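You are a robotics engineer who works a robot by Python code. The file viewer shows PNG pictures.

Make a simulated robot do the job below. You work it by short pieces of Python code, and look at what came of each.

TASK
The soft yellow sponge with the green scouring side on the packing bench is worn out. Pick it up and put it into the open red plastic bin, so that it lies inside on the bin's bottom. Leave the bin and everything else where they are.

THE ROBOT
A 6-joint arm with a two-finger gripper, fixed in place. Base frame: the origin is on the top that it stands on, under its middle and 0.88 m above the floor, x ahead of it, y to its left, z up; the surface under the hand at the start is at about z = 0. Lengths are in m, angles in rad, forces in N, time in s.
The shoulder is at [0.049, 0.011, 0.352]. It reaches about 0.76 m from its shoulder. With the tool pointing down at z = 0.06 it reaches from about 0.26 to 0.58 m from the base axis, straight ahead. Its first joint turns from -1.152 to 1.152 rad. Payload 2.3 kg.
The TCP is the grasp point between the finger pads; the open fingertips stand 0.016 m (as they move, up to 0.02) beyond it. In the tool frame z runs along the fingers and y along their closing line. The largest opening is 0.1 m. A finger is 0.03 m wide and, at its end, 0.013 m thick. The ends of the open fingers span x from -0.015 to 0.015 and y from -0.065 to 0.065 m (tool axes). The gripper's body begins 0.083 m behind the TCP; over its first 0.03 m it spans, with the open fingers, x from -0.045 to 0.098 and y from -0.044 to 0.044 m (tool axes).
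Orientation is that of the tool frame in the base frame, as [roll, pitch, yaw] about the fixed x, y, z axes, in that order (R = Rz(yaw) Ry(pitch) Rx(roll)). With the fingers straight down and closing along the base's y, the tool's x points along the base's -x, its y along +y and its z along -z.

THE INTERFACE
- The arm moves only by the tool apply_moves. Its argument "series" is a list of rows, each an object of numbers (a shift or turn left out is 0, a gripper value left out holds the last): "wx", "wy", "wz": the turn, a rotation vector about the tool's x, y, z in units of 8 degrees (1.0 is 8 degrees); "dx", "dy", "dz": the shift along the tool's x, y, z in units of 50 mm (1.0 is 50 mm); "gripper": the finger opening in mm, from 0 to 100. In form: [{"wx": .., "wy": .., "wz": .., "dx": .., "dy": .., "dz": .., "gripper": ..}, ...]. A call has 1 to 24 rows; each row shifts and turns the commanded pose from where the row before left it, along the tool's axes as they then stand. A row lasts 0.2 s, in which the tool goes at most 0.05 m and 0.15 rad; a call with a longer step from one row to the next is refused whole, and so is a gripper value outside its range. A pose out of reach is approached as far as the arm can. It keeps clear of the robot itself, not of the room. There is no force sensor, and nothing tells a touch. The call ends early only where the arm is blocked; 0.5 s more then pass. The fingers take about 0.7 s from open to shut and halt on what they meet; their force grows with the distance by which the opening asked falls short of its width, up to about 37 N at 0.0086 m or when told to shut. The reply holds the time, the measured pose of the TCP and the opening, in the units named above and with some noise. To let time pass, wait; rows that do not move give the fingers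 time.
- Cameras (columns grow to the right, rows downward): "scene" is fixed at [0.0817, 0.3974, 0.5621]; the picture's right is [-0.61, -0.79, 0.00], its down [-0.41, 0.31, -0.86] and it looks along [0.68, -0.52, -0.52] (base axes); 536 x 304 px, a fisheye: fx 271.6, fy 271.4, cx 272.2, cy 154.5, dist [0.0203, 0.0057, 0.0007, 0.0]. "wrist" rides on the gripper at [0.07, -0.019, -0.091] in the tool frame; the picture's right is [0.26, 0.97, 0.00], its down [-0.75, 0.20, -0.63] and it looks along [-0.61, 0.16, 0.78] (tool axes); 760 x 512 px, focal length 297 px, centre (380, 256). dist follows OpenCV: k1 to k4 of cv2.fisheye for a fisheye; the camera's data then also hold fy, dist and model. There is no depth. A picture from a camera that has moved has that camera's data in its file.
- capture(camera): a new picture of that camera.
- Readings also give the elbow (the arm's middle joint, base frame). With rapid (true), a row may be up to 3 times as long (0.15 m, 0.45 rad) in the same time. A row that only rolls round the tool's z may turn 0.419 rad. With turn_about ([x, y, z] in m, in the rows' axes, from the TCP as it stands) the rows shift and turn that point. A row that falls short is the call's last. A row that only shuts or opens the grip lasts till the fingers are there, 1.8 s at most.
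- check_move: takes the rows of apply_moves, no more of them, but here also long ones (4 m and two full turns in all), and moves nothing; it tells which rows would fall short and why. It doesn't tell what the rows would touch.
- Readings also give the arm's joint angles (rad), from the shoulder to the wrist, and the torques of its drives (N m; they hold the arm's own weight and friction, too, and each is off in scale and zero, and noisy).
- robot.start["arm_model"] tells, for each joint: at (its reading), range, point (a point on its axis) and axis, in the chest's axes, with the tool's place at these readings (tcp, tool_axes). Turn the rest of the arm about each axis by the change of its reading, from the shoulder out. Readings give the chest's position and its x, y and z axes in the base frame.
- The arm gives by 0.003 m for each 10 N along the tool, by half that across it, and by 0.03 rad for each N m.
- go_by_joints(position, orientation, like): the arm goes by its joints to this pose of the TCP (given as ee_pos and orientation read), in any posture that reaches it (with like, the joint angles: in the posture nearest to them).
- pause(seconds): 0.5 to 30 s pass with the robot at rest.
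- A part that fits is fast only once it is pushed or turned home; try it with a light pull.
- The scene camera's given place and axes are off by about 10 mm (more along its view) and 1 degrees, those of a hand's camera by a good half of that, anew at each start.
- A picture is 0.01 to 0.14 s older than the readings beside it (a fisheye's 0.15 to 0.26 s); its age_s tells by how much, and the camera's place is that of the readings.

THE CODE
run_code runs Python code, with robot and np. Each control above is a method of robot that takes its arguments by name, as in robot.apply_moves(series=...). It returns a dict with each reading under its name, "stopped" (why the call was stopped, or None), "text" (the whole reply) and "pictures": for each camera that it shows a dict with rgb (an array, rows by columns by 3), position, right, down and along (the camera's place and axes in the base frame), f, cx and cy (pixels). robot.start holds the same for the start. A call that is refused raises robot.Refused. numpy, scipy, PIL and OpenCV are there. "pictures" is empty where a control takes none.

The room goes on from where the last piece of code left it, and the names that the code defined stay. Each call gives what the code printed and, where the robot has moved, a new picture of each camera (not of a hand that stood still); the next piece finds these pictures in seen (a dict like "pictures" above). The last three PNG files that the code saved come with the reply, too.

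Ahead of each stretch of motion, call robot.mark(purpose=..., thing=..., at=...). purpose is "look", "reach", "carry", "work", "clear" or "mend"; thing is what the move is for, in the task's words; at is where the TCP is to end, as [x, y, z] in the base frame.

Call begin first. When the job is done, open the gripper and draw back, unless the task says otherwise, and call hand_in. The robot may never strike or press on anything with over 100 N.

Request:
begin()

```text
The code runs in /workdir/runs/start0.
t: 0.0
ee_pos: [0.3824, 0.0848, 0.4486]
orientation: [3.139, 0.001, -3.14]
finger_gap: 0.1004
joint angles: [-0.216, 0.25, 0.0, 1.312, 0.002, 1.576, 0.216]
joint torques: [-0.11, -6.1, 0.12, -3.41, 0.03, 0.01, 0.01]
elbow: [0.1463, 0.0301, 0.632]
chest position: [0.0008, 0.0004, 0.3514]
chest axes: [[1.0, 0.0, 0.0], [0.0, 1.0, 0.0], [0.0, 0.0, 1.0]]
at 0 s; pictures: scene, wrist
```

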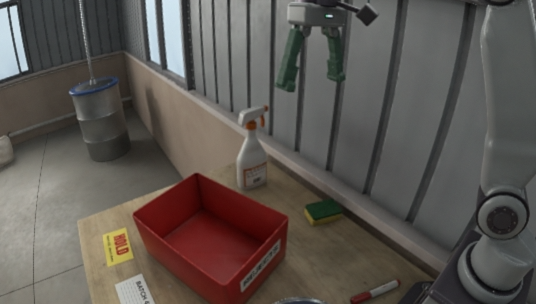

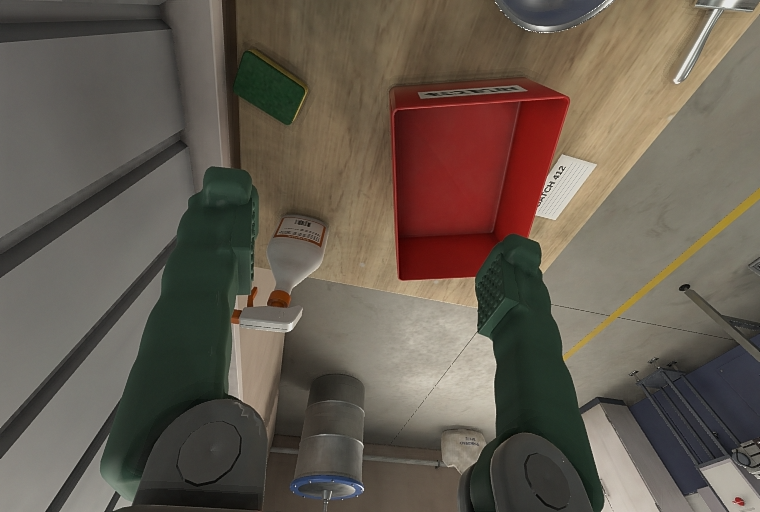

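```python
from PIL import Image
import cv2
s=robot.start
print(s.keys())
for k,v in s.items():
    if k not in('pictures',): print(k,v)
for c,p in s['pictures'].items():
    print(c,{k:v for k,v in p.items() if k!='rgb'})
P0=s['pictures']
Image.fromarray(P0['scene']['rgb']).resize((1608,912),Image.LANCZOS).save('scene0.png')
Image.fromarray(P0['wrist']['rgb'][20:160,200:340]).resize((980,980),Image.BICUBIC).save('w0s.png')
Image.fromarray(P0['scene']['rgb'][180:250,285:365]).resize((960,840),Image.BICUBIC).save('s0s.png')
```

```text
dict_keys(['stopped', 'text', 't', 'ee_pos', 'orientation', 'finger_gap', 'joint angles', 'joint torques', 'elbow', 'chest position', 'chest axes', 'pictures', 'arm_model'])
stopped None
text t: 0.0
ee_pos: [0.3824, 0.0848, 0.4486]
orientation: [3.139, 0.001, -3.14]
finger_gap: 0.1004
joint angles: [-0.216, 0.25, 0.0, 1.312, 0.002, 1.576, 0.216]
joint torques: [-0.11, -6.1, 0.12, -3.41, 0.03, 0.01, 0.01]
elbow: [0.1463, 0.0301, 0.632]
chest position: [0.0008, 0.0004, 0.3514]
chest axes: [[1.0, 0.0, 0.0], [0.0, 1.0, 0.0], [0.0, 0.0, 1.0]]
t 0.0
ee_pos [0.3824, 0.0848, 0.4486]
orientation [3.139, 0.001, -3.14]
finger_gap 0.1004
joint angles [-0.216, 0.25, 0.0, 1.312, 0.002, 1.576, 0.216]
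joint torques [-0.11, -6.1, 0.12, -3.41, 0.03, 0.01, 0.01]
elbow [0.1463, 0.0301, 0.632]
chest position [0.0008, 0.0004, 0.3514]
chest axes [[1.0, 0.0, 0.0], [0.0, 1.0, 0.0], [0.0, 0.0, 1.0]]
arm_model {'at': [-0.21694, 0.25028, 0.0, 1.31196, 0.00175, 1.5769, 0.21607], 'range': [[-1.11701, 1.11701], [-1.46608, 2.05949], [0.0, 0.0], [0.03491, 2.56563], [-2.86234, 2.86234], [-2.00713, 2.00713], [-3.00197, 3.00197]], 'point': [[0.0, 0.0, -0.112], [0.0488, 0.0108, 0.0], [0.0704, 0.0155, 0.0863], [0.1453, 0.032, 0.2813], [0.221, 0.0487, 0.308], [0.3824, 0.0843, 0.3094], [0.3825, 0.0844, 0.2464]], 'axis': [[0.0, 0.0, -1.0], [-0.2153, 0.9766, 0.0], [0.0, 0.0, 0.0], [-0.2153, 0.9766, 0.0], [0.9765, 0.2153, 0.0084], [-0.2153, 0.9765, 0.0017], [0.002, 0.0022, -1.0]], 'slides': [False, False, False, False, False, False, False], 'tcp': [0.3828, 0.0848, 0.0964], 'tool_axes': [[-1.0, -0.0009, -0.002], [-0.0009, 1.0, 0.0022], [0.002, 0.0022, -1.0]]}
scene {'position': array([0.0817, 0.3974, 0.5621]), 'right': array([-0.6079, -0.794 ,  0.    ]), 'down': array([-0.4101,  0.314 , -0.8563]), 'along': array([ 0.6799, -0.5206, -0.5165]), 'f': 271.6, 'cx': 272.2, 'cy': 154.5, 'fy': 271.4, 'dist': array([0.0203, 0.0057, 0.0007, 0.    ]), 'model': 'fisheye', 'age_s': 0.202}
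wrist {'position': array([0.3135, 0.066 , 0.5394]), 'right': array([-0.2583,  0.966 ,  0.0021]), 'down': array([0.7487, 0.1987, 0.6324]), 'along': array([ 0.6105,  0.165 , -0.7746]), 'f': 297.1, 'cx': 380.0, 'cy': 256.0, 'age_s': 0.046}
at 0 s; pictures: scene0.png, w0s.png, s0s.png
```

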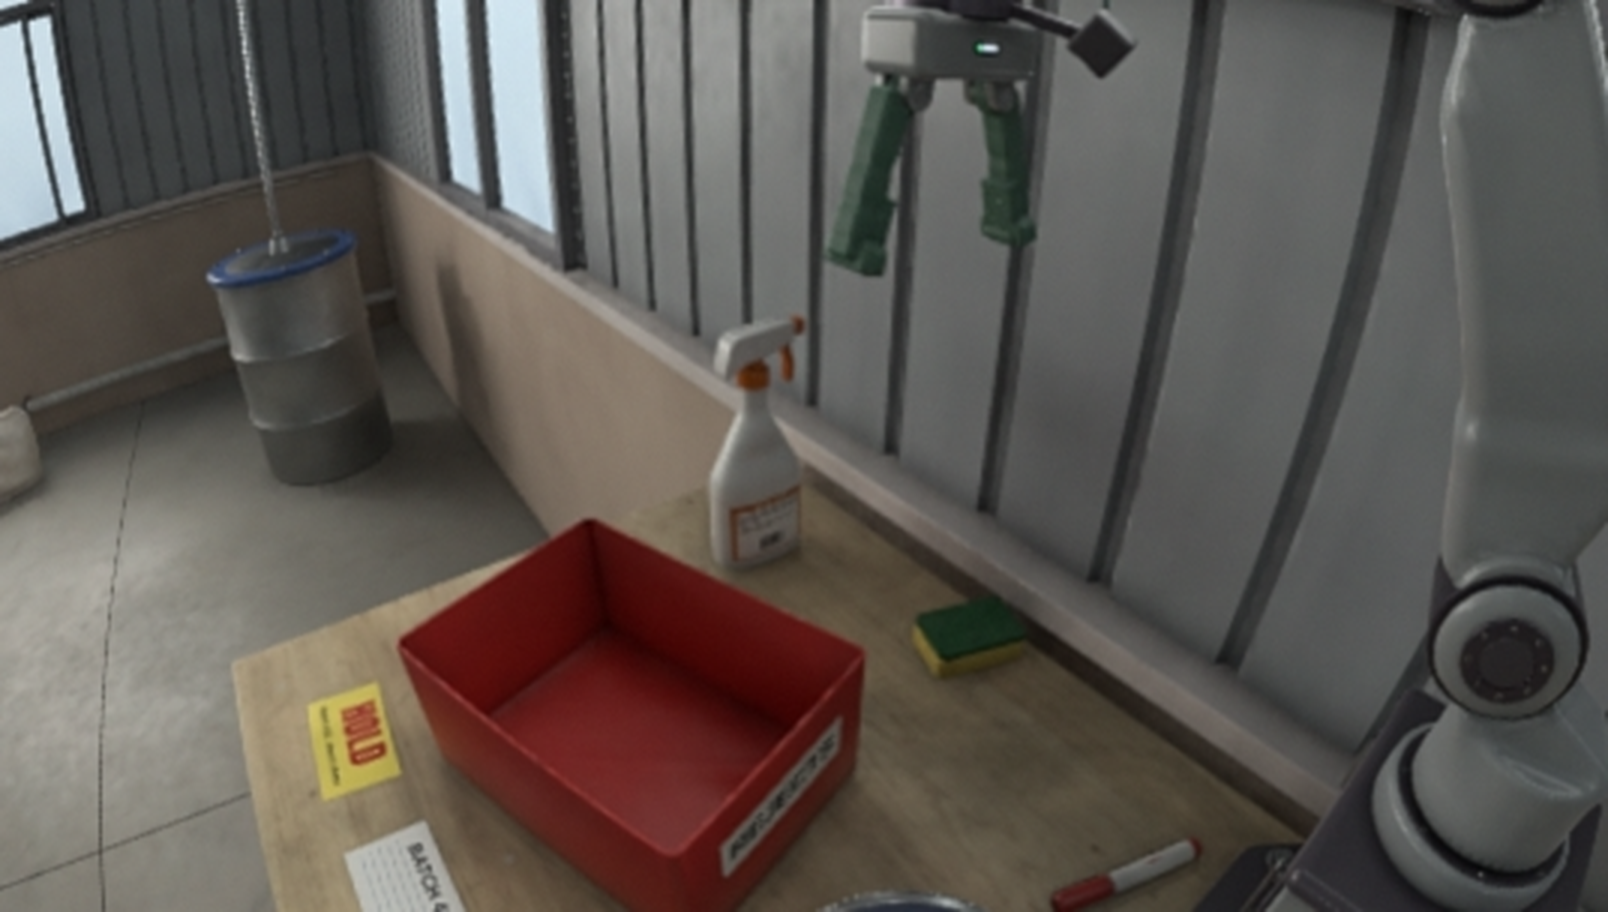

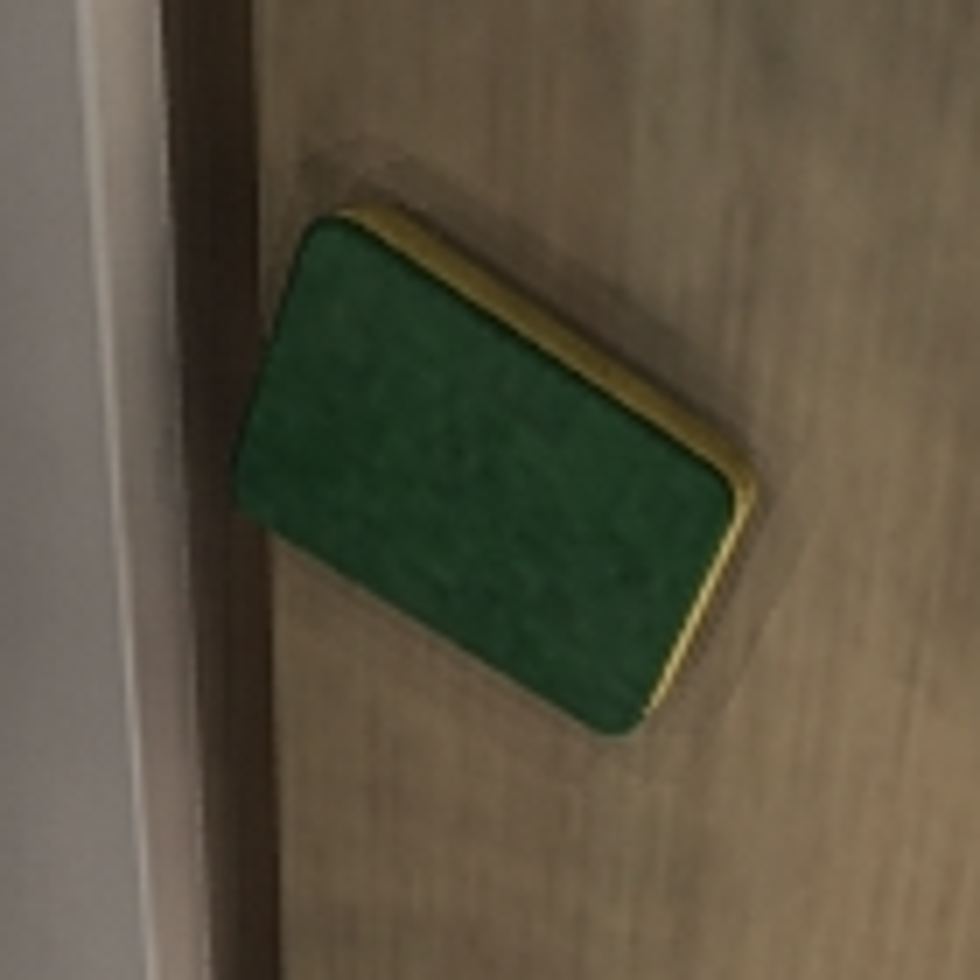

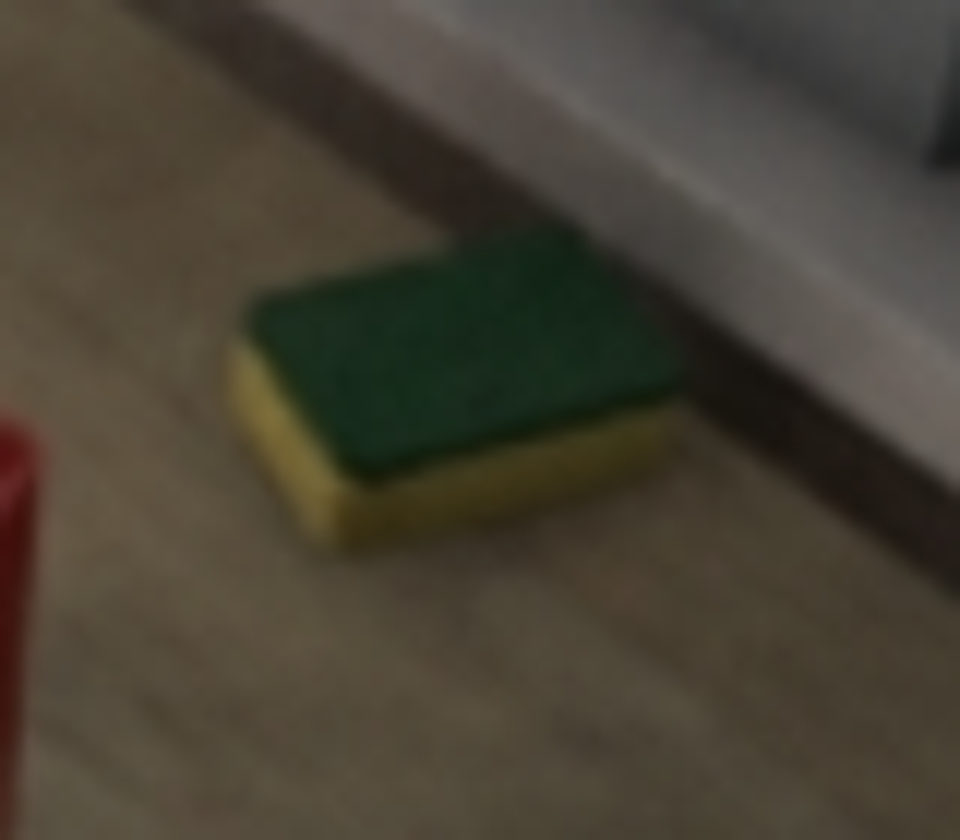

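```python
def ray(p,u,v):
    if p.get('model')=='fisheye':
        K=np.array([[p['f'],0,p['cx']],[0,p['fy'],p['cy']],[0,0,1.]])
        x,y=cv2.fisheye.undistortPoints(np.array([[[u,v]]],float),K,np.array(p['dist'],float))[0,0]
    else:
        x,y=(u-p['cx'])/p['f'],(v-p['cy'])/p['f']
    d=p['right']*x+p['down']*y+p['along']
    return np.array(p['position']),d/np.linalg.norm(d)
def onz(p,u,v,z):
    o,d=ray(p,u,v); return o+d*(z-o[2])/d[2]
def tri(*obs):
    A=np.zeros((3,3));b=np.zeros(3);rs=[ray(*o) for o in obs]
    for o,d in rs:
        M=np.eye(3)-np.outer(d,d);A+=M;b+=M@o
    X=np.linalg.solve(A,b)
    return X.round(4),[round(float(np.linalg.norm(np.cross(X-o,d))),4) for o,d in rs]
def proj(p,X):
    X=np.array(X)-p['position'];c=np.array([X@p['right'],X@p['down'],X@p['along']])
    if p.get('model')=='fisheye':
        K=np.array([[p['f'],0,p['cx']],[0,p['fy'],p['cy']],[0,0,1.]])
        return cv2.fisheye.distortPoints(np.array([[c[:2]/c[2]]]),K,np.array(p['dist'],float))[0,0]
    return np.array([p['cx']+p['f']*c[0]/c[2],p['cy']+p['f']*c[1]/c[2]])
W=P0['wrist'];S=P0['scene']
w=lambda x,y:(200+x/7-.5,20+y/7-.5)
sc=lambda x,y:(285+x/12-.5,180+y/12-.5)
cw=[w(315,200),w(748,478),w(625,752),w(222,497)]
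cs=[sc(700,370),sc(362,478),sc(240,298),sc(570,218)]
for a,b in zip(cw,cs):
    print(tri((W,*a),(S,*b)), onz(W,*a,0.03).round(3), onz(S,*b,0.03).round(3))
print('bin rim')
s3=lambda x,y:(x/3-.5,y/3-.5)
for a,b in [((394,108),s3(865,650)),((571,96),s3(675,860)),((399,280),s3(590,518))]:
    print(tri((W,*a),(S,*b)))
print(onz(S,*s3(398,645),0.12))
print('bin floor corner',tri((W,400,237),(S,*s3(605,628))))
print('bottle nozzle',tri((W,235,317),(S,*s3(800,324))),'collar',tri((W,280,298),(S,*s3(754,377))))
print('bench edge',[onz(W,*a,0).round(3) for a in [w(258,10),w(280,970),(241,165)]],[onz(S,*a,0).round(3) for a in [sc(130,0),sc(960,600),s3(1290,845)]])
print('bench corner',onz(S,*s3(233,664),0))
Image.fromarray(W['rgb'][0:340,100:360]).resize((780,1020),Image.BICUBIC).save('a.png')
Image.fromarray(S['rgb'][130:290,240:460]).resize((1320,960),Image.BICUBIC).save('b.png')
```

```text
(array([ 0.3992, -0.102 ,  0.0411]), [0.0027, 0.0027]) [ 0.399 -0.107  0.03 ] [ 0.408 -0.111  0.03 ]
(array([ 0.4263, -0.0151,  0.0391]), [0.0026, 0.0026]) [ 0.426 -0.018  0.03 ] [ 0.435 -0.021  0.03 ]
(array([ 0.4902, -0.0366,  0.0377]), [0.0029, 0.0029]) [ 0.49 -0.04  0.03] [ 0.499 -0.042  0.03 ]
(array([ 0.4598, -0.1232,  0.0374]), [0.0033, 0.0033]) [ 0.459 -0.128  0.03 ] [ 0.468 -0.129  0.03 ]
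bin rim
(array([0.3978, 0.1083, 0.1466]), [0.0036, 0.0036])
(array([0.3298, 0.3092, 0.1431]), [0.0021, 0.0021])
(array([0.674 , 0.2005, 0.1466]), [0.0042, 0.0042])
[0.64580397 0.40416383 0.12      ]
bin floor corner (array([0.667 , 0.2081, 0.0203]), [0.0059, 0.0059])
bottle nozzle (array([ 0.6859, -0.0443,  0.271 ]), [0.0015, 0.0015]) collar (array([0.689 , 0.0068, 0.2245]), [0.0048, 0.0048])
bench edge [array([ 0.374, -0.128,  0.   ]), array([ 0.58, -0.13,  0.  ]), array([ 0.593, -0.128,  0.   ])] [array([ 0.638, -0.13 ,  0.   ]), array([ 0.33 , -0.126,  0.   ]), array([ 0.093, -0.108,  0.   ])]
bench corner [0.87577848 0.59498954 0.        ]
at 0 s; pictures: a.png, b.png
```

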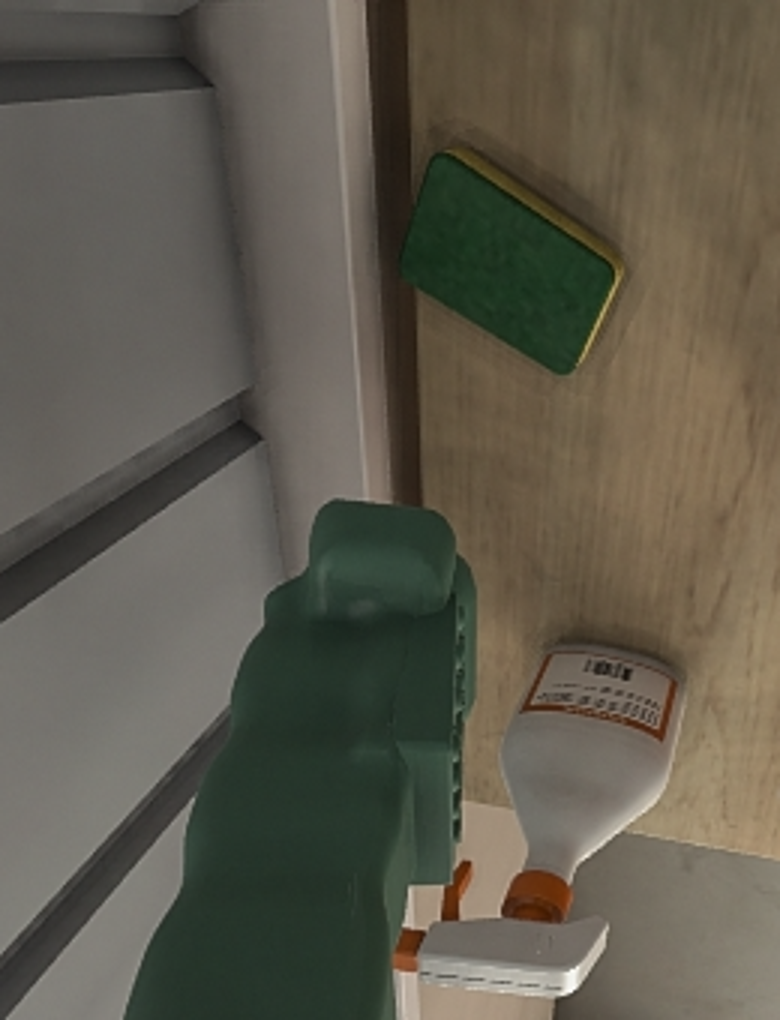

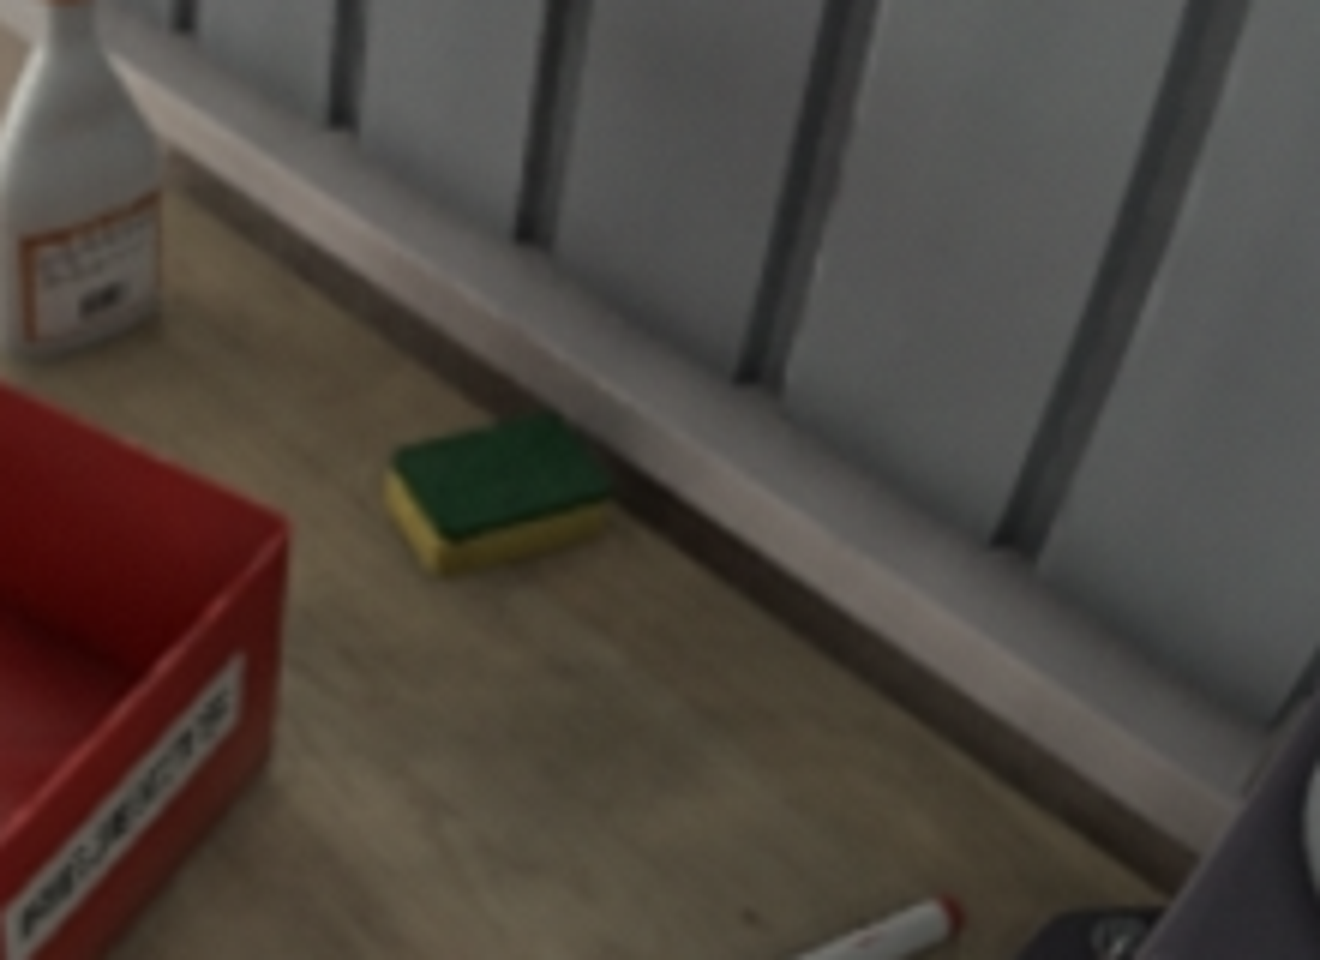

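```python
a3=lambda x,y:(100+x/3-.5,y/3-.5)
b6=lambda x,y:(240+x/6-.5,130+y/6-.5)
for a in [a3(212,88),a3(262,438),a3(185,57),a3(240,422)]:
    for b in [b6(992,545),b6(737,383),b6(517,240),b6(330,127)]:
        X,e=tri((W,*a),(S,*b))
        if e[0]<0.02: print(np.round(a),np.round(b),X,e)
# ledge front top edge: line along x at (y,z)
def lineyz(obs):
    A=[];b=[]
    for p,u,v in obs:
        o,d=ray(p,u,v); n=np.array([d[2],-d[1]]);n/=np.linalg.norm(n);A.append(n);b.append(n@o[1:])
    return np.linalg.lstsq(np.array(A),np.array(b),rcond=None)[0]
print('ledge edge',lineyz([(W,*a3(345,200)),(S,*b6(700,450))]))
print('ledge lower',lineyz([(W,*a3(375,200)),(S,*b6(700,510))]))
print('bench edge',lineyz([(W,*a3(412,100)),(S,*b6(900,700))]))
print('wall foot',lineyz([(W,*a3(232,240)),(S,*b6(880,460))]))
```

```text
[170.  29.] [362. 193.] [ 0.3988 -0.1876  0.0598] [0.0018, 0.0018]
[187. 146.] [326. 170.] [ 0.549  -0.1834  0.0674] [0.0024, 0.0024]
[161.  18.] [362. 193.] [ 0.3948 -0.1922  0.0603] [0.0077, 0.0077]
[180. 140.] [326. 170.] [ 0.5502 -0.1933  0.0615] [0.0077, 0.0077]
ledge edge [-0.14158776  0.04962794]
ledge lower [-0.14156764  0.01565096]
bench edge [-0.12761284  0.00101241]
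wall foot [-0.1859492   0.06650974]
at 0 s; pictures: none, as the robot has not moved
```

```python
from scipy.spatial.transform import Rotation as Rot, Slerp
def Rdown(deg):
    a=np.radians(deg);x=np.array([np.cos(a),np.sin(a),0]);z=np.array([0,0,-1.])
    return np.column_stack([x,np.cross(z,x),z])
def pose(r): return np.array(r['ee_pos']),Rot.from_euler('xyz',r['orientation']).as_matrix()
def rows_from(p,R,poses,grips=None):
    rows=[]
    for i,(q,Q) in enumerate(poses):
        d=R.T@(q-p)/0.05; wv=Rot.from_matrix(R.T@Q).as_rotvec()/np.radians(8)
        r=dict(dx=d[0],dy=d[1],dz=d[2],wx=wv[0],wy=wv[1],wz=wv[2]);r={k:float(v) for k,v in r.items()}
        if grips is not None and grips[i] is not None: r['gripper']=float(grips[i])
        rows.append(r);p,R=q,Q
    return rows
def prof(n,ramp=3):
    v=np.array([min(1,(i+1)/(ramp+1),(n-i)/(ramp+1)) for i in range(n)]);return np.cumsum(v)/v.sum()
def line(p,R,q,Q,n,ramp=3):
    sl=Slerp([0,1],Rot.from_matrix([R,Q]))
    return [(p+(q-p)*t,sl(min(t,1)).as_matrix()) for t in prof(n,ramp)]
p0,R0=pose(robot.start)
q1=np.array([0.444,-0.069,0.13]);Q1=Rdown(71.5)
rows1=rows_from(p0,R0,line(p0,R0,q1,Q1,16,2))
print(max(np.linalg.norm([r['wx'],r['wy'],r['wz']])*np.radians(8) for r in rows1))
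print(robot.check_move(series=rows1)['text'])
test=rows_from(p0,R0,[(q1,Q1),(np.array([0.444,-0.069,0.024]),Q1),(np.array([0.444,-0.069,0.22]),Q1),(np.array([0.48,0.2265,0.22]),Rdown(108.5)),(np.array([0.48,0.2265,0.028]),Rdown(108.5))])
print(robot.check_move(series=test)['text'])
```

```text
0.135376969695027
every row is in reach
every row is in reach
at 0 s; pictures: scene, wrist
```

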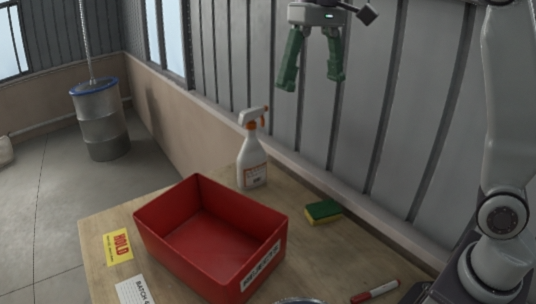

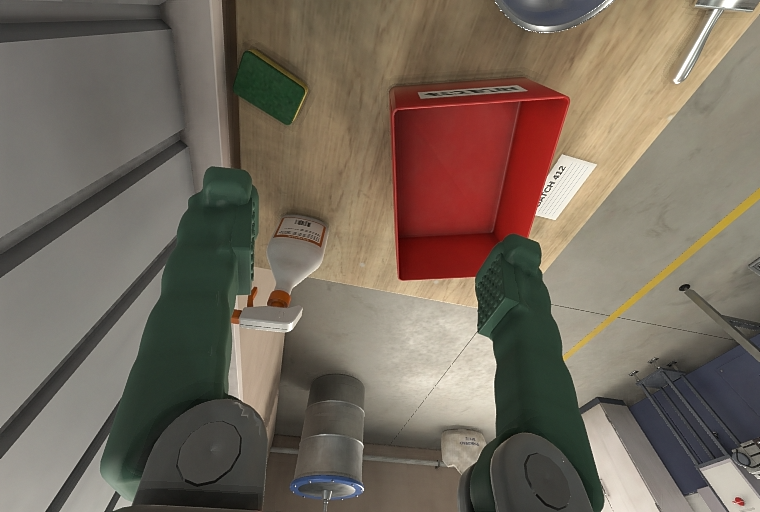

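```python
robot.mark(purpose="reach",thing="sponge",at=[0.444,-0.069,0.024])
r1=robot.apply_moves(series=rows1)
print(r1['text'])
```

```text
t: 3.6
ee_pos: [0.4432, -0.0722, 0.1294]
orientation: [3.138, -0.003, 1.243]
finger_gap: 0.1004
joint angles: [0.161, 0.848, 0.0, 1.693, 0.003, 0.595, 1.735]
joint torques: [-0.64, -9.18, 0.12, -2.01, -0.04, -0.09, 0.05]
elbow: [0.2828, -0.0499, 0.5308]
joints allow a turn about the tool's z of: [1.222, -4.712]
chest position: [0.0008, 0.0004, 0.3514]
chest axes: [[1.0, 0.0, 0.0], [0.0, 1.0, 0.0], [0.0, 0.0, 1.0]]
at 4 s; pictures: scene, wrist
```

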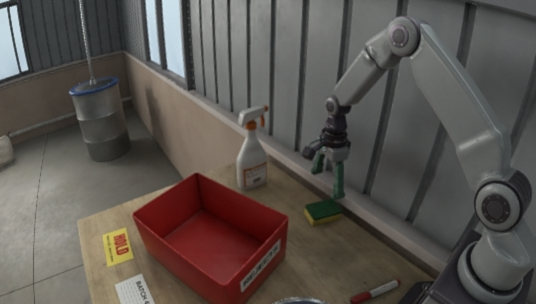

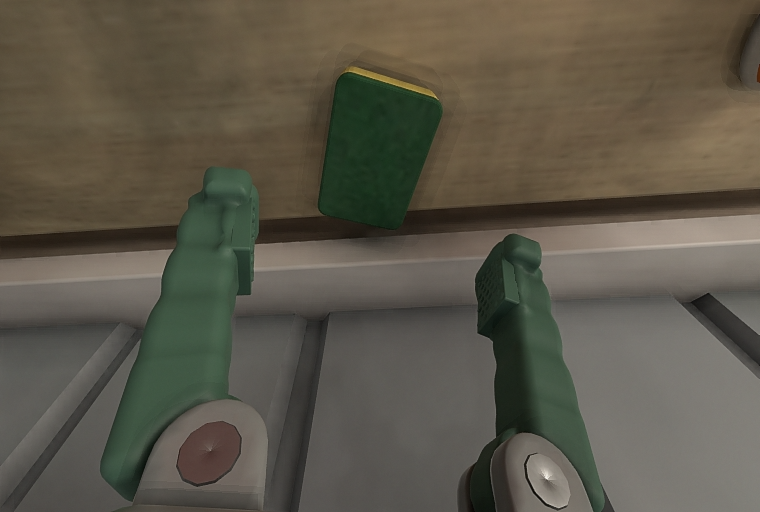

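```python
W1=seen['wrist'];S1=seen['scene']
Image.fromarray(W1['rgb'][50:250,290:470]).resize((900,1000),Image.BICUBIC).save('a.png')
c1=[(317,214),(401,231),(443,101),(338,68)]
for z in (0.028,0.032,0.036):
    X=np.array([onz(W1,*c,z) for c in c1]);print(z,X.round(4).tolist(),X.mean(0).round(4))
for a,b,c in zip([cw[0],cw[3],cw[2],cw[1]],[cs[0],cs[3],cs[2],cs[1]],c1):
    print(tri((W,*a),(W1,*c)),tri((W,*a),(S,*b),(W1,*c)))
print('ledge',lineyz([(W,*a3(345,200)),(W1,380,262)]),'bench edge',onz(W1,300,218,0),onz(W1,600,198,0))
```

```text
0.028 [[0.3957, -0.113, 0.028], [0.458, -0.1327, 0.028], [0.4846, -0.0423, 0.028], [0.4257, -0.0219, 0.028]] [ 0.441  -0.0775  0.028 ]
0.032 [[0.3968, -0.1107, 0.032], [0.4578, -0.13, 0.032], [0.4839, -0.0415, 0.032], [0.4261, -0.0215, 0.032]] [ 0.4412 -0.0759  0.032 ]
0.036 [[0.3979, -0.1084, 0.036], [0.4577, -0.1272, 0.036], [0.4831, -0.0406, 0.036], [0.4266, -0.021, 0.036]] [ 0.4413 -0.0743  0.036 ]
(array([ 0.3981, -0.1057,  0.0385]), [0.0012, 0.0012]) (array([ 0.3995, -0.1031,  0.0411]), [0.0024, 0.0033, 0.0019])
(array([ 0.4572, -0.125 ,  0.0387]), [0.0005, 0.0005]) (array([ 0.4582, -0.1223,  0.0404]), [0.0026, 0.0042, 0.0018])
(array([ 0.4771, -0.0327,  0.0686]), [0.0009, 0.0009]) (array([ 0.4863, -0.0365,  0.0411]), [0.0009, 0.0055, 0.0051])
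(array([ 0.4261, -0.02  ,  0.0291]), [0.0018, 0.0018]) (array([ 0.4273, -0.0179,  0.0362]), [0.0026, 0.0037, 0.0031])
ledge [-0.13817541  0.05767885] bench edge [ 0.37243226 -0.13223135  0.        ] [ 6.24692053e-01 -1.30307005e-01  2.77555756e-17]
at 4 s; pictures: a.png
```

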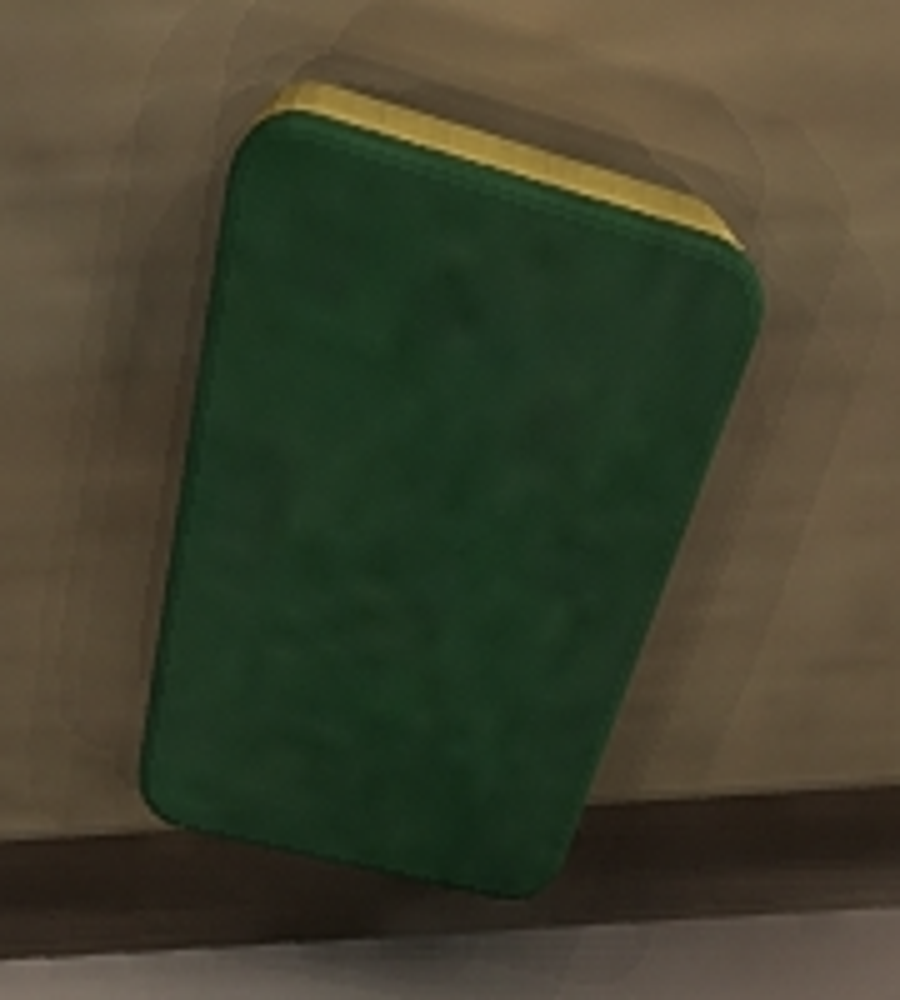

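```python
p,R=pose(r1)
q2=np.array([0.442,-0.072,0.025]);Q2=Rdown(72.3)
rows=rows_from(p,R,line(p,R,q2,Q2,6,2))
rows+= [dict(),dict(gripper=52.)]
r2=robot.apply_moves(series=rows)
print(r2['text'])
```

```text
t: 5.9
ee_pos: [0.4428, -0.0685, 0.0243]
orientation: [-3.14, 0.0, 1.265]
finger_gap: 0.053
joint angles: [0.154, 1.143, 0.0, 1.606, 0.002, 0.394, 1.721]
joint torques: [-0.15, -8.96, 0.13, -1.73, 0.05, -0.02, 0.0]
elbow: [0.3283, -0.0519, 0.4513]
joints allow a turn about the tool's z of: [1.222, -4.712]
chest position: [0.0008, 0.0004, 0.3514]
chest axes: [[1.0, 0.0, 0.0], [0.0, 1.0, 0.0], [0.0, 0.0, 1.0]]
at 6 s; pictures: scene, wrist
```

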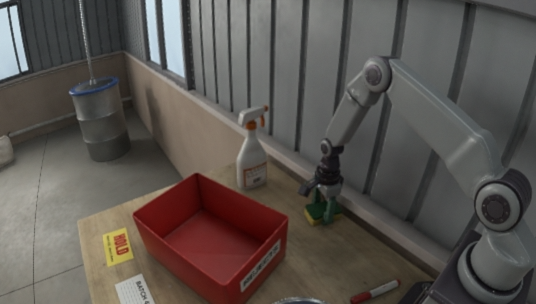

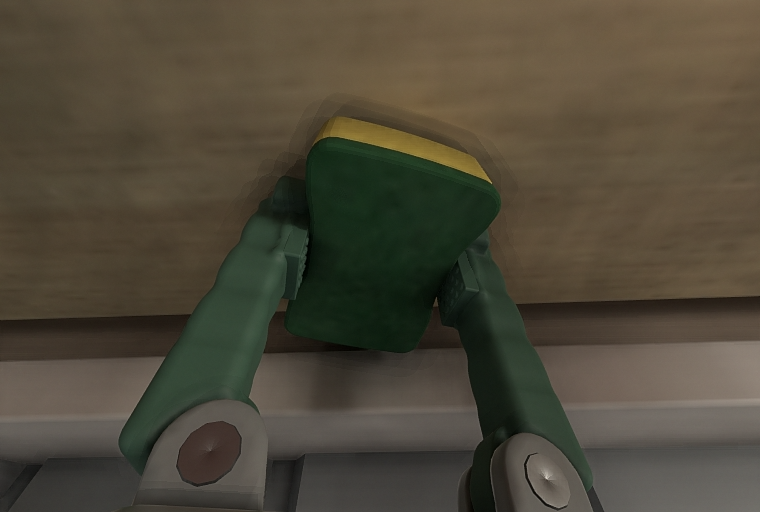

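```python
Image.fromarray(W['rgb'][65:295,375:585]).resize((1050,1150),Image.BICUBIC).save('a.png')
Image.fromarray(S['rgb'][164:304,120:300]).resize((1260,980),Image.BICUBIC).save('b.png')
Image.fromarray(seen['scene']['rgb'][130:250,270:390]).resize((960,960),Image.BICUBIC).save('c.png')
for z in (0.13,0.14,0.146):
    print(z,[onz(W,*c,z).round(3).tolist() for c in [(393,108),(571,96),(398,280)]],[onz(S,*s3(*c),z).round(3).tolist() for c in [(865,650),(675,860),(590,518),(398,645)]])
print([onz(W,*c,0.003).round(3).tolist() for c in [(400,237),(495,233),(391,87),(526,78)]])
```

```text
0.13 [[0.399, 0.107, 0.13], [0.329, 0.316, 0.13], [0.684, 0.202, 0.13]] [[0.414, 0.098, 0.13], [0.34, 0.307, 0.13], [0.705, 0.193, 0.13], [0.633, 0.404, 0.13]]
0.14 [[0.396, 0.106, 0.14], [0.328, 0.309, 0.14], [0.675, 0.198, 0.14]] [[0.406, 0.105, 0.14], [0.334, 0.309, 0.14], [0.69, 0.198, 0.14], [0.62, 0.404, 0.14]]
0.146 [[0.395, 0.105, 0.146], [0.328, 0.306, 0.146], [0.67, 0.196, 0.146]] [[0.402, 0.109, 0.146], [0.33, 0.311, 0.146], [0.682, 0.201, 0.146], [0.613, 0.404, 0.146]]
[[0.672, 0.209, 0.003], [0.609, 0.407, 0.003], [0.396, 0.107, 0.003], [0.33, 0.308, 0.003]]
at 6 s; pictures: a.png, b.png, c.png
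```

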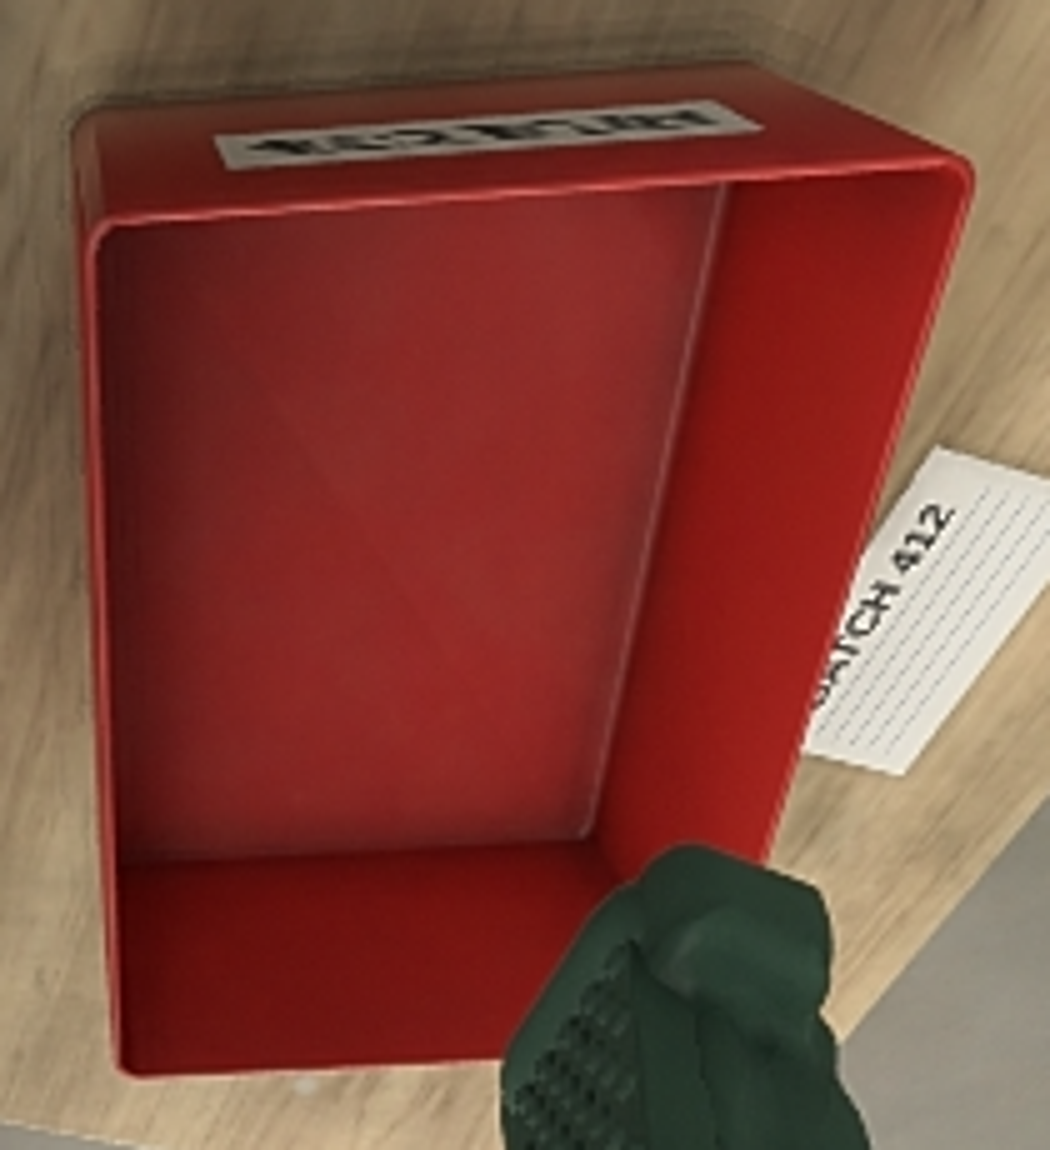

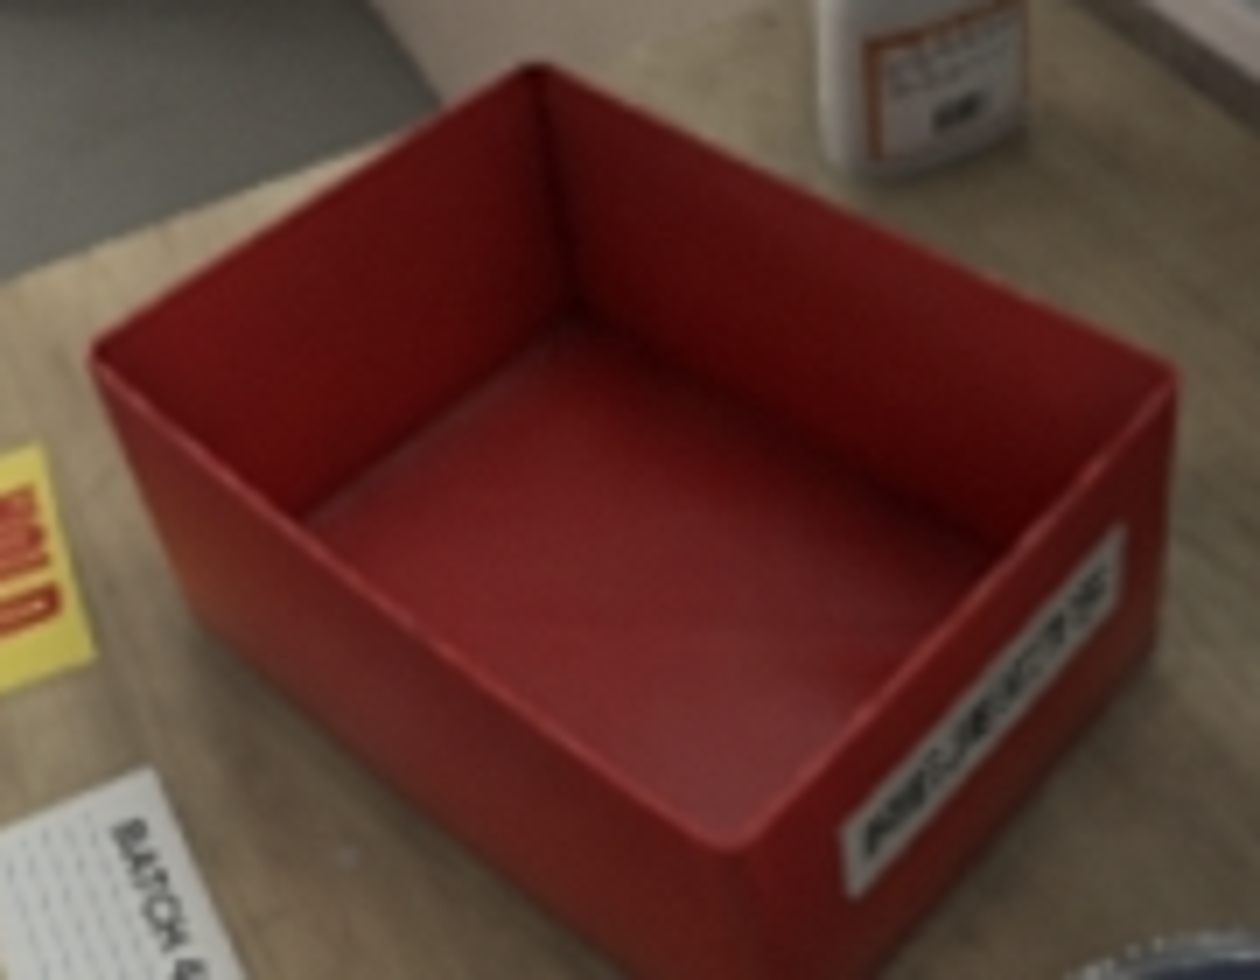

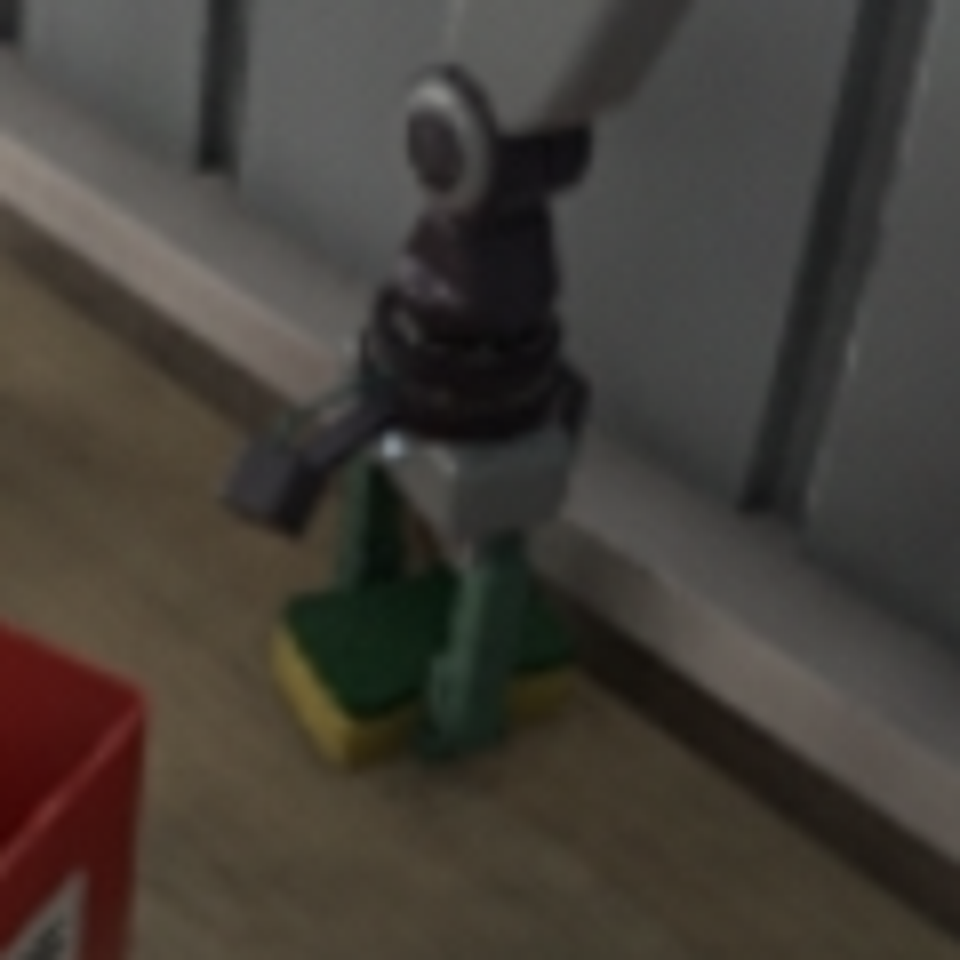

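```python
from math import comb
def bez(ctrl,R,Q,n,ramp=3,rot=(0,1)):
    ctrl=np.array(ctrl,float);m=len(ctrl)-1;t=np.linspace(0,1,600)
    B=sum(comb(m,i)*((t**i*(1-t)**(m-i))[:,None])*ctrl[i] for i in range(m+1))
    s=np.r_[0,np.cumsum(np.linalg.norm(np.diff(B,axis=0),axis=1))];s/=s[-1]
    sl=Slerp([0,1],Rot.from_matrix([R,Q]));out=[]
    for a in prof(n,ramp):
        b=np.clip((a-rot[0])/(rot[1]-rot[0]),0,1)
        out.append((np.array([np.interp(a,s,B[:,k]) for k in range(3)]),sl(b).as_matrix()))
    return out
p,R=pose(r2)
q3=np.array([0.482,0.227,0.195]);Q3=Rdown(108.3)
path=bez([p,[p[0],p[1],0.2],[p[0],p[1],0.27],[0.478,0.19,0.25],q3],R,Q3,18,3,(0.2,1))
bc=np.array([0.502,0.255]);bu=np.array([np.cos(np.radians(18.3)),np.sin(np.radians(18.3))]);bv=np.array([-bu[1],bu[0]])
for q,Q in path: print(q.round(3),'v',round((q[:2]-bc)@bv+0.1075,3))
rows=rows_from(p,R,path)
ck=robot.check_move(series=rows)['text'];print(ck)
ok=all(q[2]>0.19 for q,Q in path if (q[:2]-bc)@bv+0.1075>-0.08)
print(ok)
if ok and 'every row is in reach' in ck:
    robot.mark(purpose="carry",thing="sponge",at=[0.482,0.227,0.029])
    r3=robot.apply_moves(series=rows);print(r3['text'])
```

```text
[ 0.443 -0.068  0.032] v -0.181
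[ 0.443 -0.068  0.047] v -0.181
[ 0.443 -0.068  0.071] v -0.181
[ 0.443 -0.067  0.102] v -0.179
[ 0.444 -0.063  0.132] v -0.176
[ 0.445 -0.055  0.162] v -0.169
[ 0.447 -0.041  0.189] v -0.156
[ 0.45  -0.019  0.211] v -0.136
[0.453 0.008 0.225] v -0.111
[0.457 0.038 0.233] v -0.085
[0.461 0.068 0.237] v -0.057
[0.465 0.099 0.237] v -0.029
[0.469 0.129 0.234] v -0.002
[0.473 0.159 0.229] v 0.026
[0.477 0.189 0.22 ] v 0.052
[0.48 0.21 0.21] v 0.071
[0.481 0.222 0.201] v 0.083
[0.482 0.227 0.195] v 0.087
every row is in reach
True
t: 9.9
ee_pos: [0.4821, 0.226, 0.1932]
orientation: [-3.14, 0.007, 1.893]
finger_gap: 0.0524
joint angles: [-0.442, 0.958, 0.0, 1.112, -0.007, 1.077, 1.695]
joint torques: [-0.11, -10.45, 0.12, -2.94, 0.1, -0.08, 0.03]
elbow: [0.2797, 0.1311, 0.4998]
joints allow a turn about the tool's z of: [1.222, -4.712]
chest position: [0.0008, 0.0004, 0.3514]
chest axes: [[1.0, 0.0, 0.0], [0.0, 1.0, 0.0], [0.0, 0.0, 1.0]]
at 10 s; pictures: scene, wrist
```

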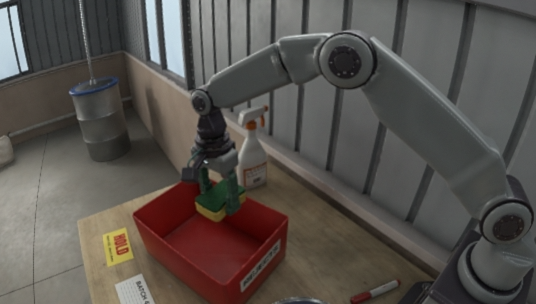

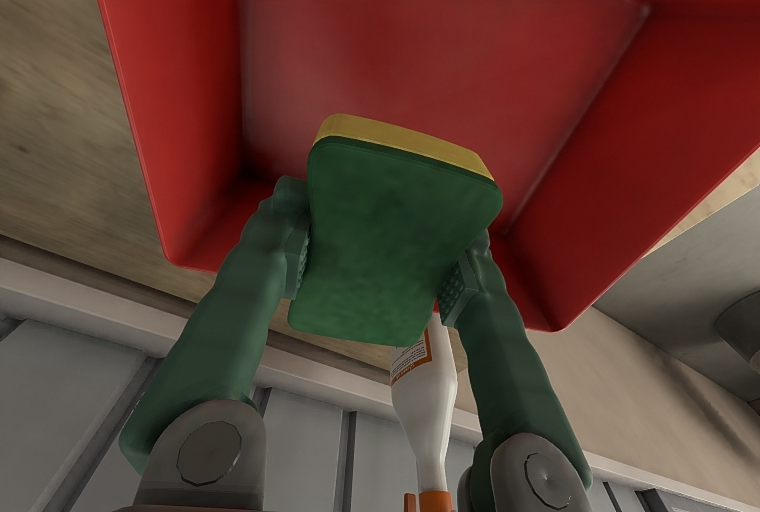

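```python
W3=seen['wrist'];p,R=pose(r3)
for nm,c,z in [('rim near-right',(167,262),.14),('rim far-right',(560,332),.14),('rim near edge',(101,0),.14),('floor near-right',(245,175),.004),('floor far-right',(503,235),.004),('floor far-left',(647,6),.004)]:
    X=onz(W3,*c,z);print(nm,X.round(3),'tool',(R.T@(X-p)).round(3))
print(tri((W,393,108),(W3,167,262)),tri((W,398,280),(W3,560,332)),tri((W,495,233),(W3,647,6)))
```

```text
rim near-right [0.396 0.106 0.14 ] tool [-0.086 -0.12   0.054]
rim far-right [0.672 0.2   0.14 ] tool [-0.085  0.172  0.054]
rim near edge [0.354 0.232 0.14 ] tool [ 0.047 -0.12   0.053]
floor near-right [0.398 0.106 0.004] tool [-0.086 -0.117  0.19 ]
floor far-right [0.671 0.197 0.004] tool [-0.086  0.17   0.19 ]
floor far-left [0.602 0.395 0.004] tool [0.124 0.167 0.188]
(array([0.3961, 0.1058, 0.1402]), [0.0003, 0.0003]) (array([0.6762, 0.1984, 0.138 ]), [0.0007, 0.0007]) (array([0.5827, 0.3801, 0.0441]), [0.0029, 0.0029])
at 10 s; pictures: none, as the robot has not moved
```

```python
q4=np.array([0.4835,0.2215,0.0285])
rows=rows_from(p,R,line(p,R,q4,Q3,9,3))
ck=robot.check_move(series=rows)['text'];print(ck)
if 'every row is in reach' in ck:
    r4=robot.apply_moves(series=rows);print(r4['text'])
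```

```text
every row is in reach
t: 12.1
ee_pos: [0.4833, 0.2228, 0.0312]
orientation: [3.14, 0.002, 1.889]
finger_gap: 0.0524
joint angles: [-0.433, 1.321, 0.0, 1.054, -0.002, 0.766, 1.686]
joint torques: [-0.4, -11.12, 0.15, -2.49, 0.02, -0.11, 0.05]
elbow: [0.3115, 0.1474, 0.3977]
joints allow a turn about the tool's z of: [1.222, -4.538]
chest position: [0.0008, 0.0004, 0.3514]
chest axes: [[1.0, 0.0, 0.0], [0.0, 1.0, 0.0], [0.0, 0.0, 1.0]]
at 12 s; pictures: scene, wrist
```

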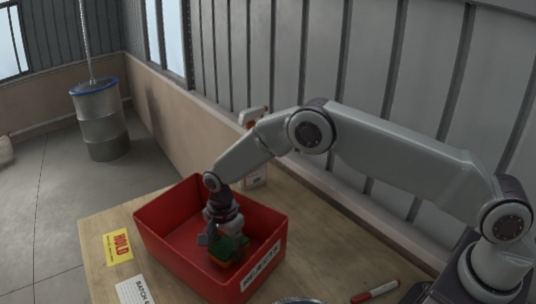

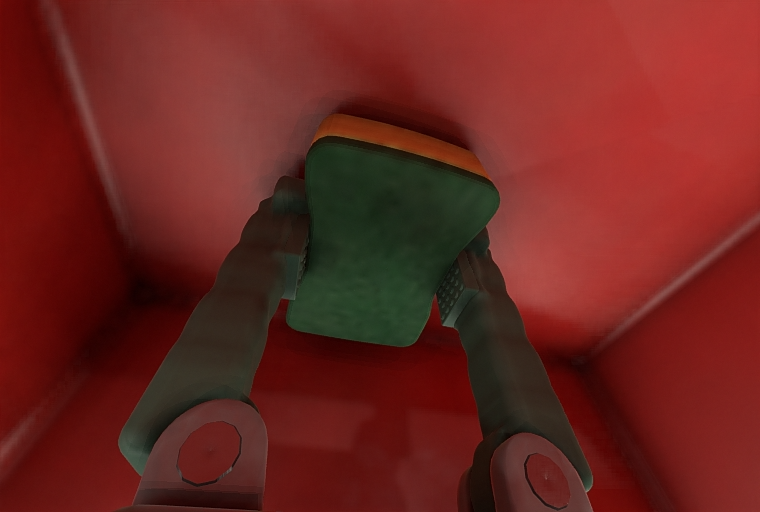

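```python
p,R=pose(r4)
q5=np.array([p[0],p[1],0.26])
robot.mark(purpose="clear",thing="sponge",at=q5.round(3).tolist())
rows=[dict(gripper=90.)]+rows_from(p,R,line(p,R,q5,R,9,2))
r5=robot.apply_moves(series=rows);print(r5['text'])
```

```text
t: 15.0
ee_pos: [0.4832, 0.2209, 0.2585]
orientation: [-3.14, -0.007, 1.89]
finger_gap: 0.0895
joint angles: [-0.426, 0.871, 0.0, 1.021, 0.007, 1.253, 1.676]
joint torques: [-0.06, -10.05, 0.1, -3.65, 0.05, 0.07, -0.01]
elbow: [0.267, 0.1213, 0.5252]
joints allow a turn about the tool's z of: [1.222, -4.538]
chest position: [0.0008, 0.0004, 0.3514]
chest axes: [[1.0, 0.0, 0.0], [0.0, 1.0, 0.0], [0.0, 0.0, 1.0]]
at 15 s; pictures: scene, wrist
```

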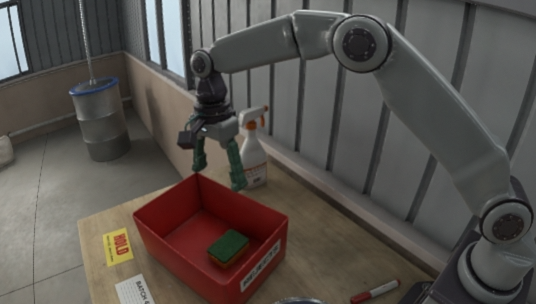

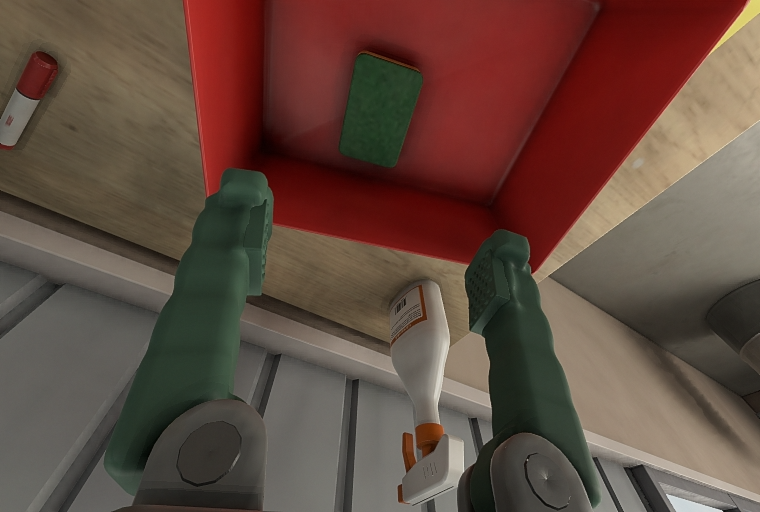

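Request:
hand_in()

```text
Handed in.
```

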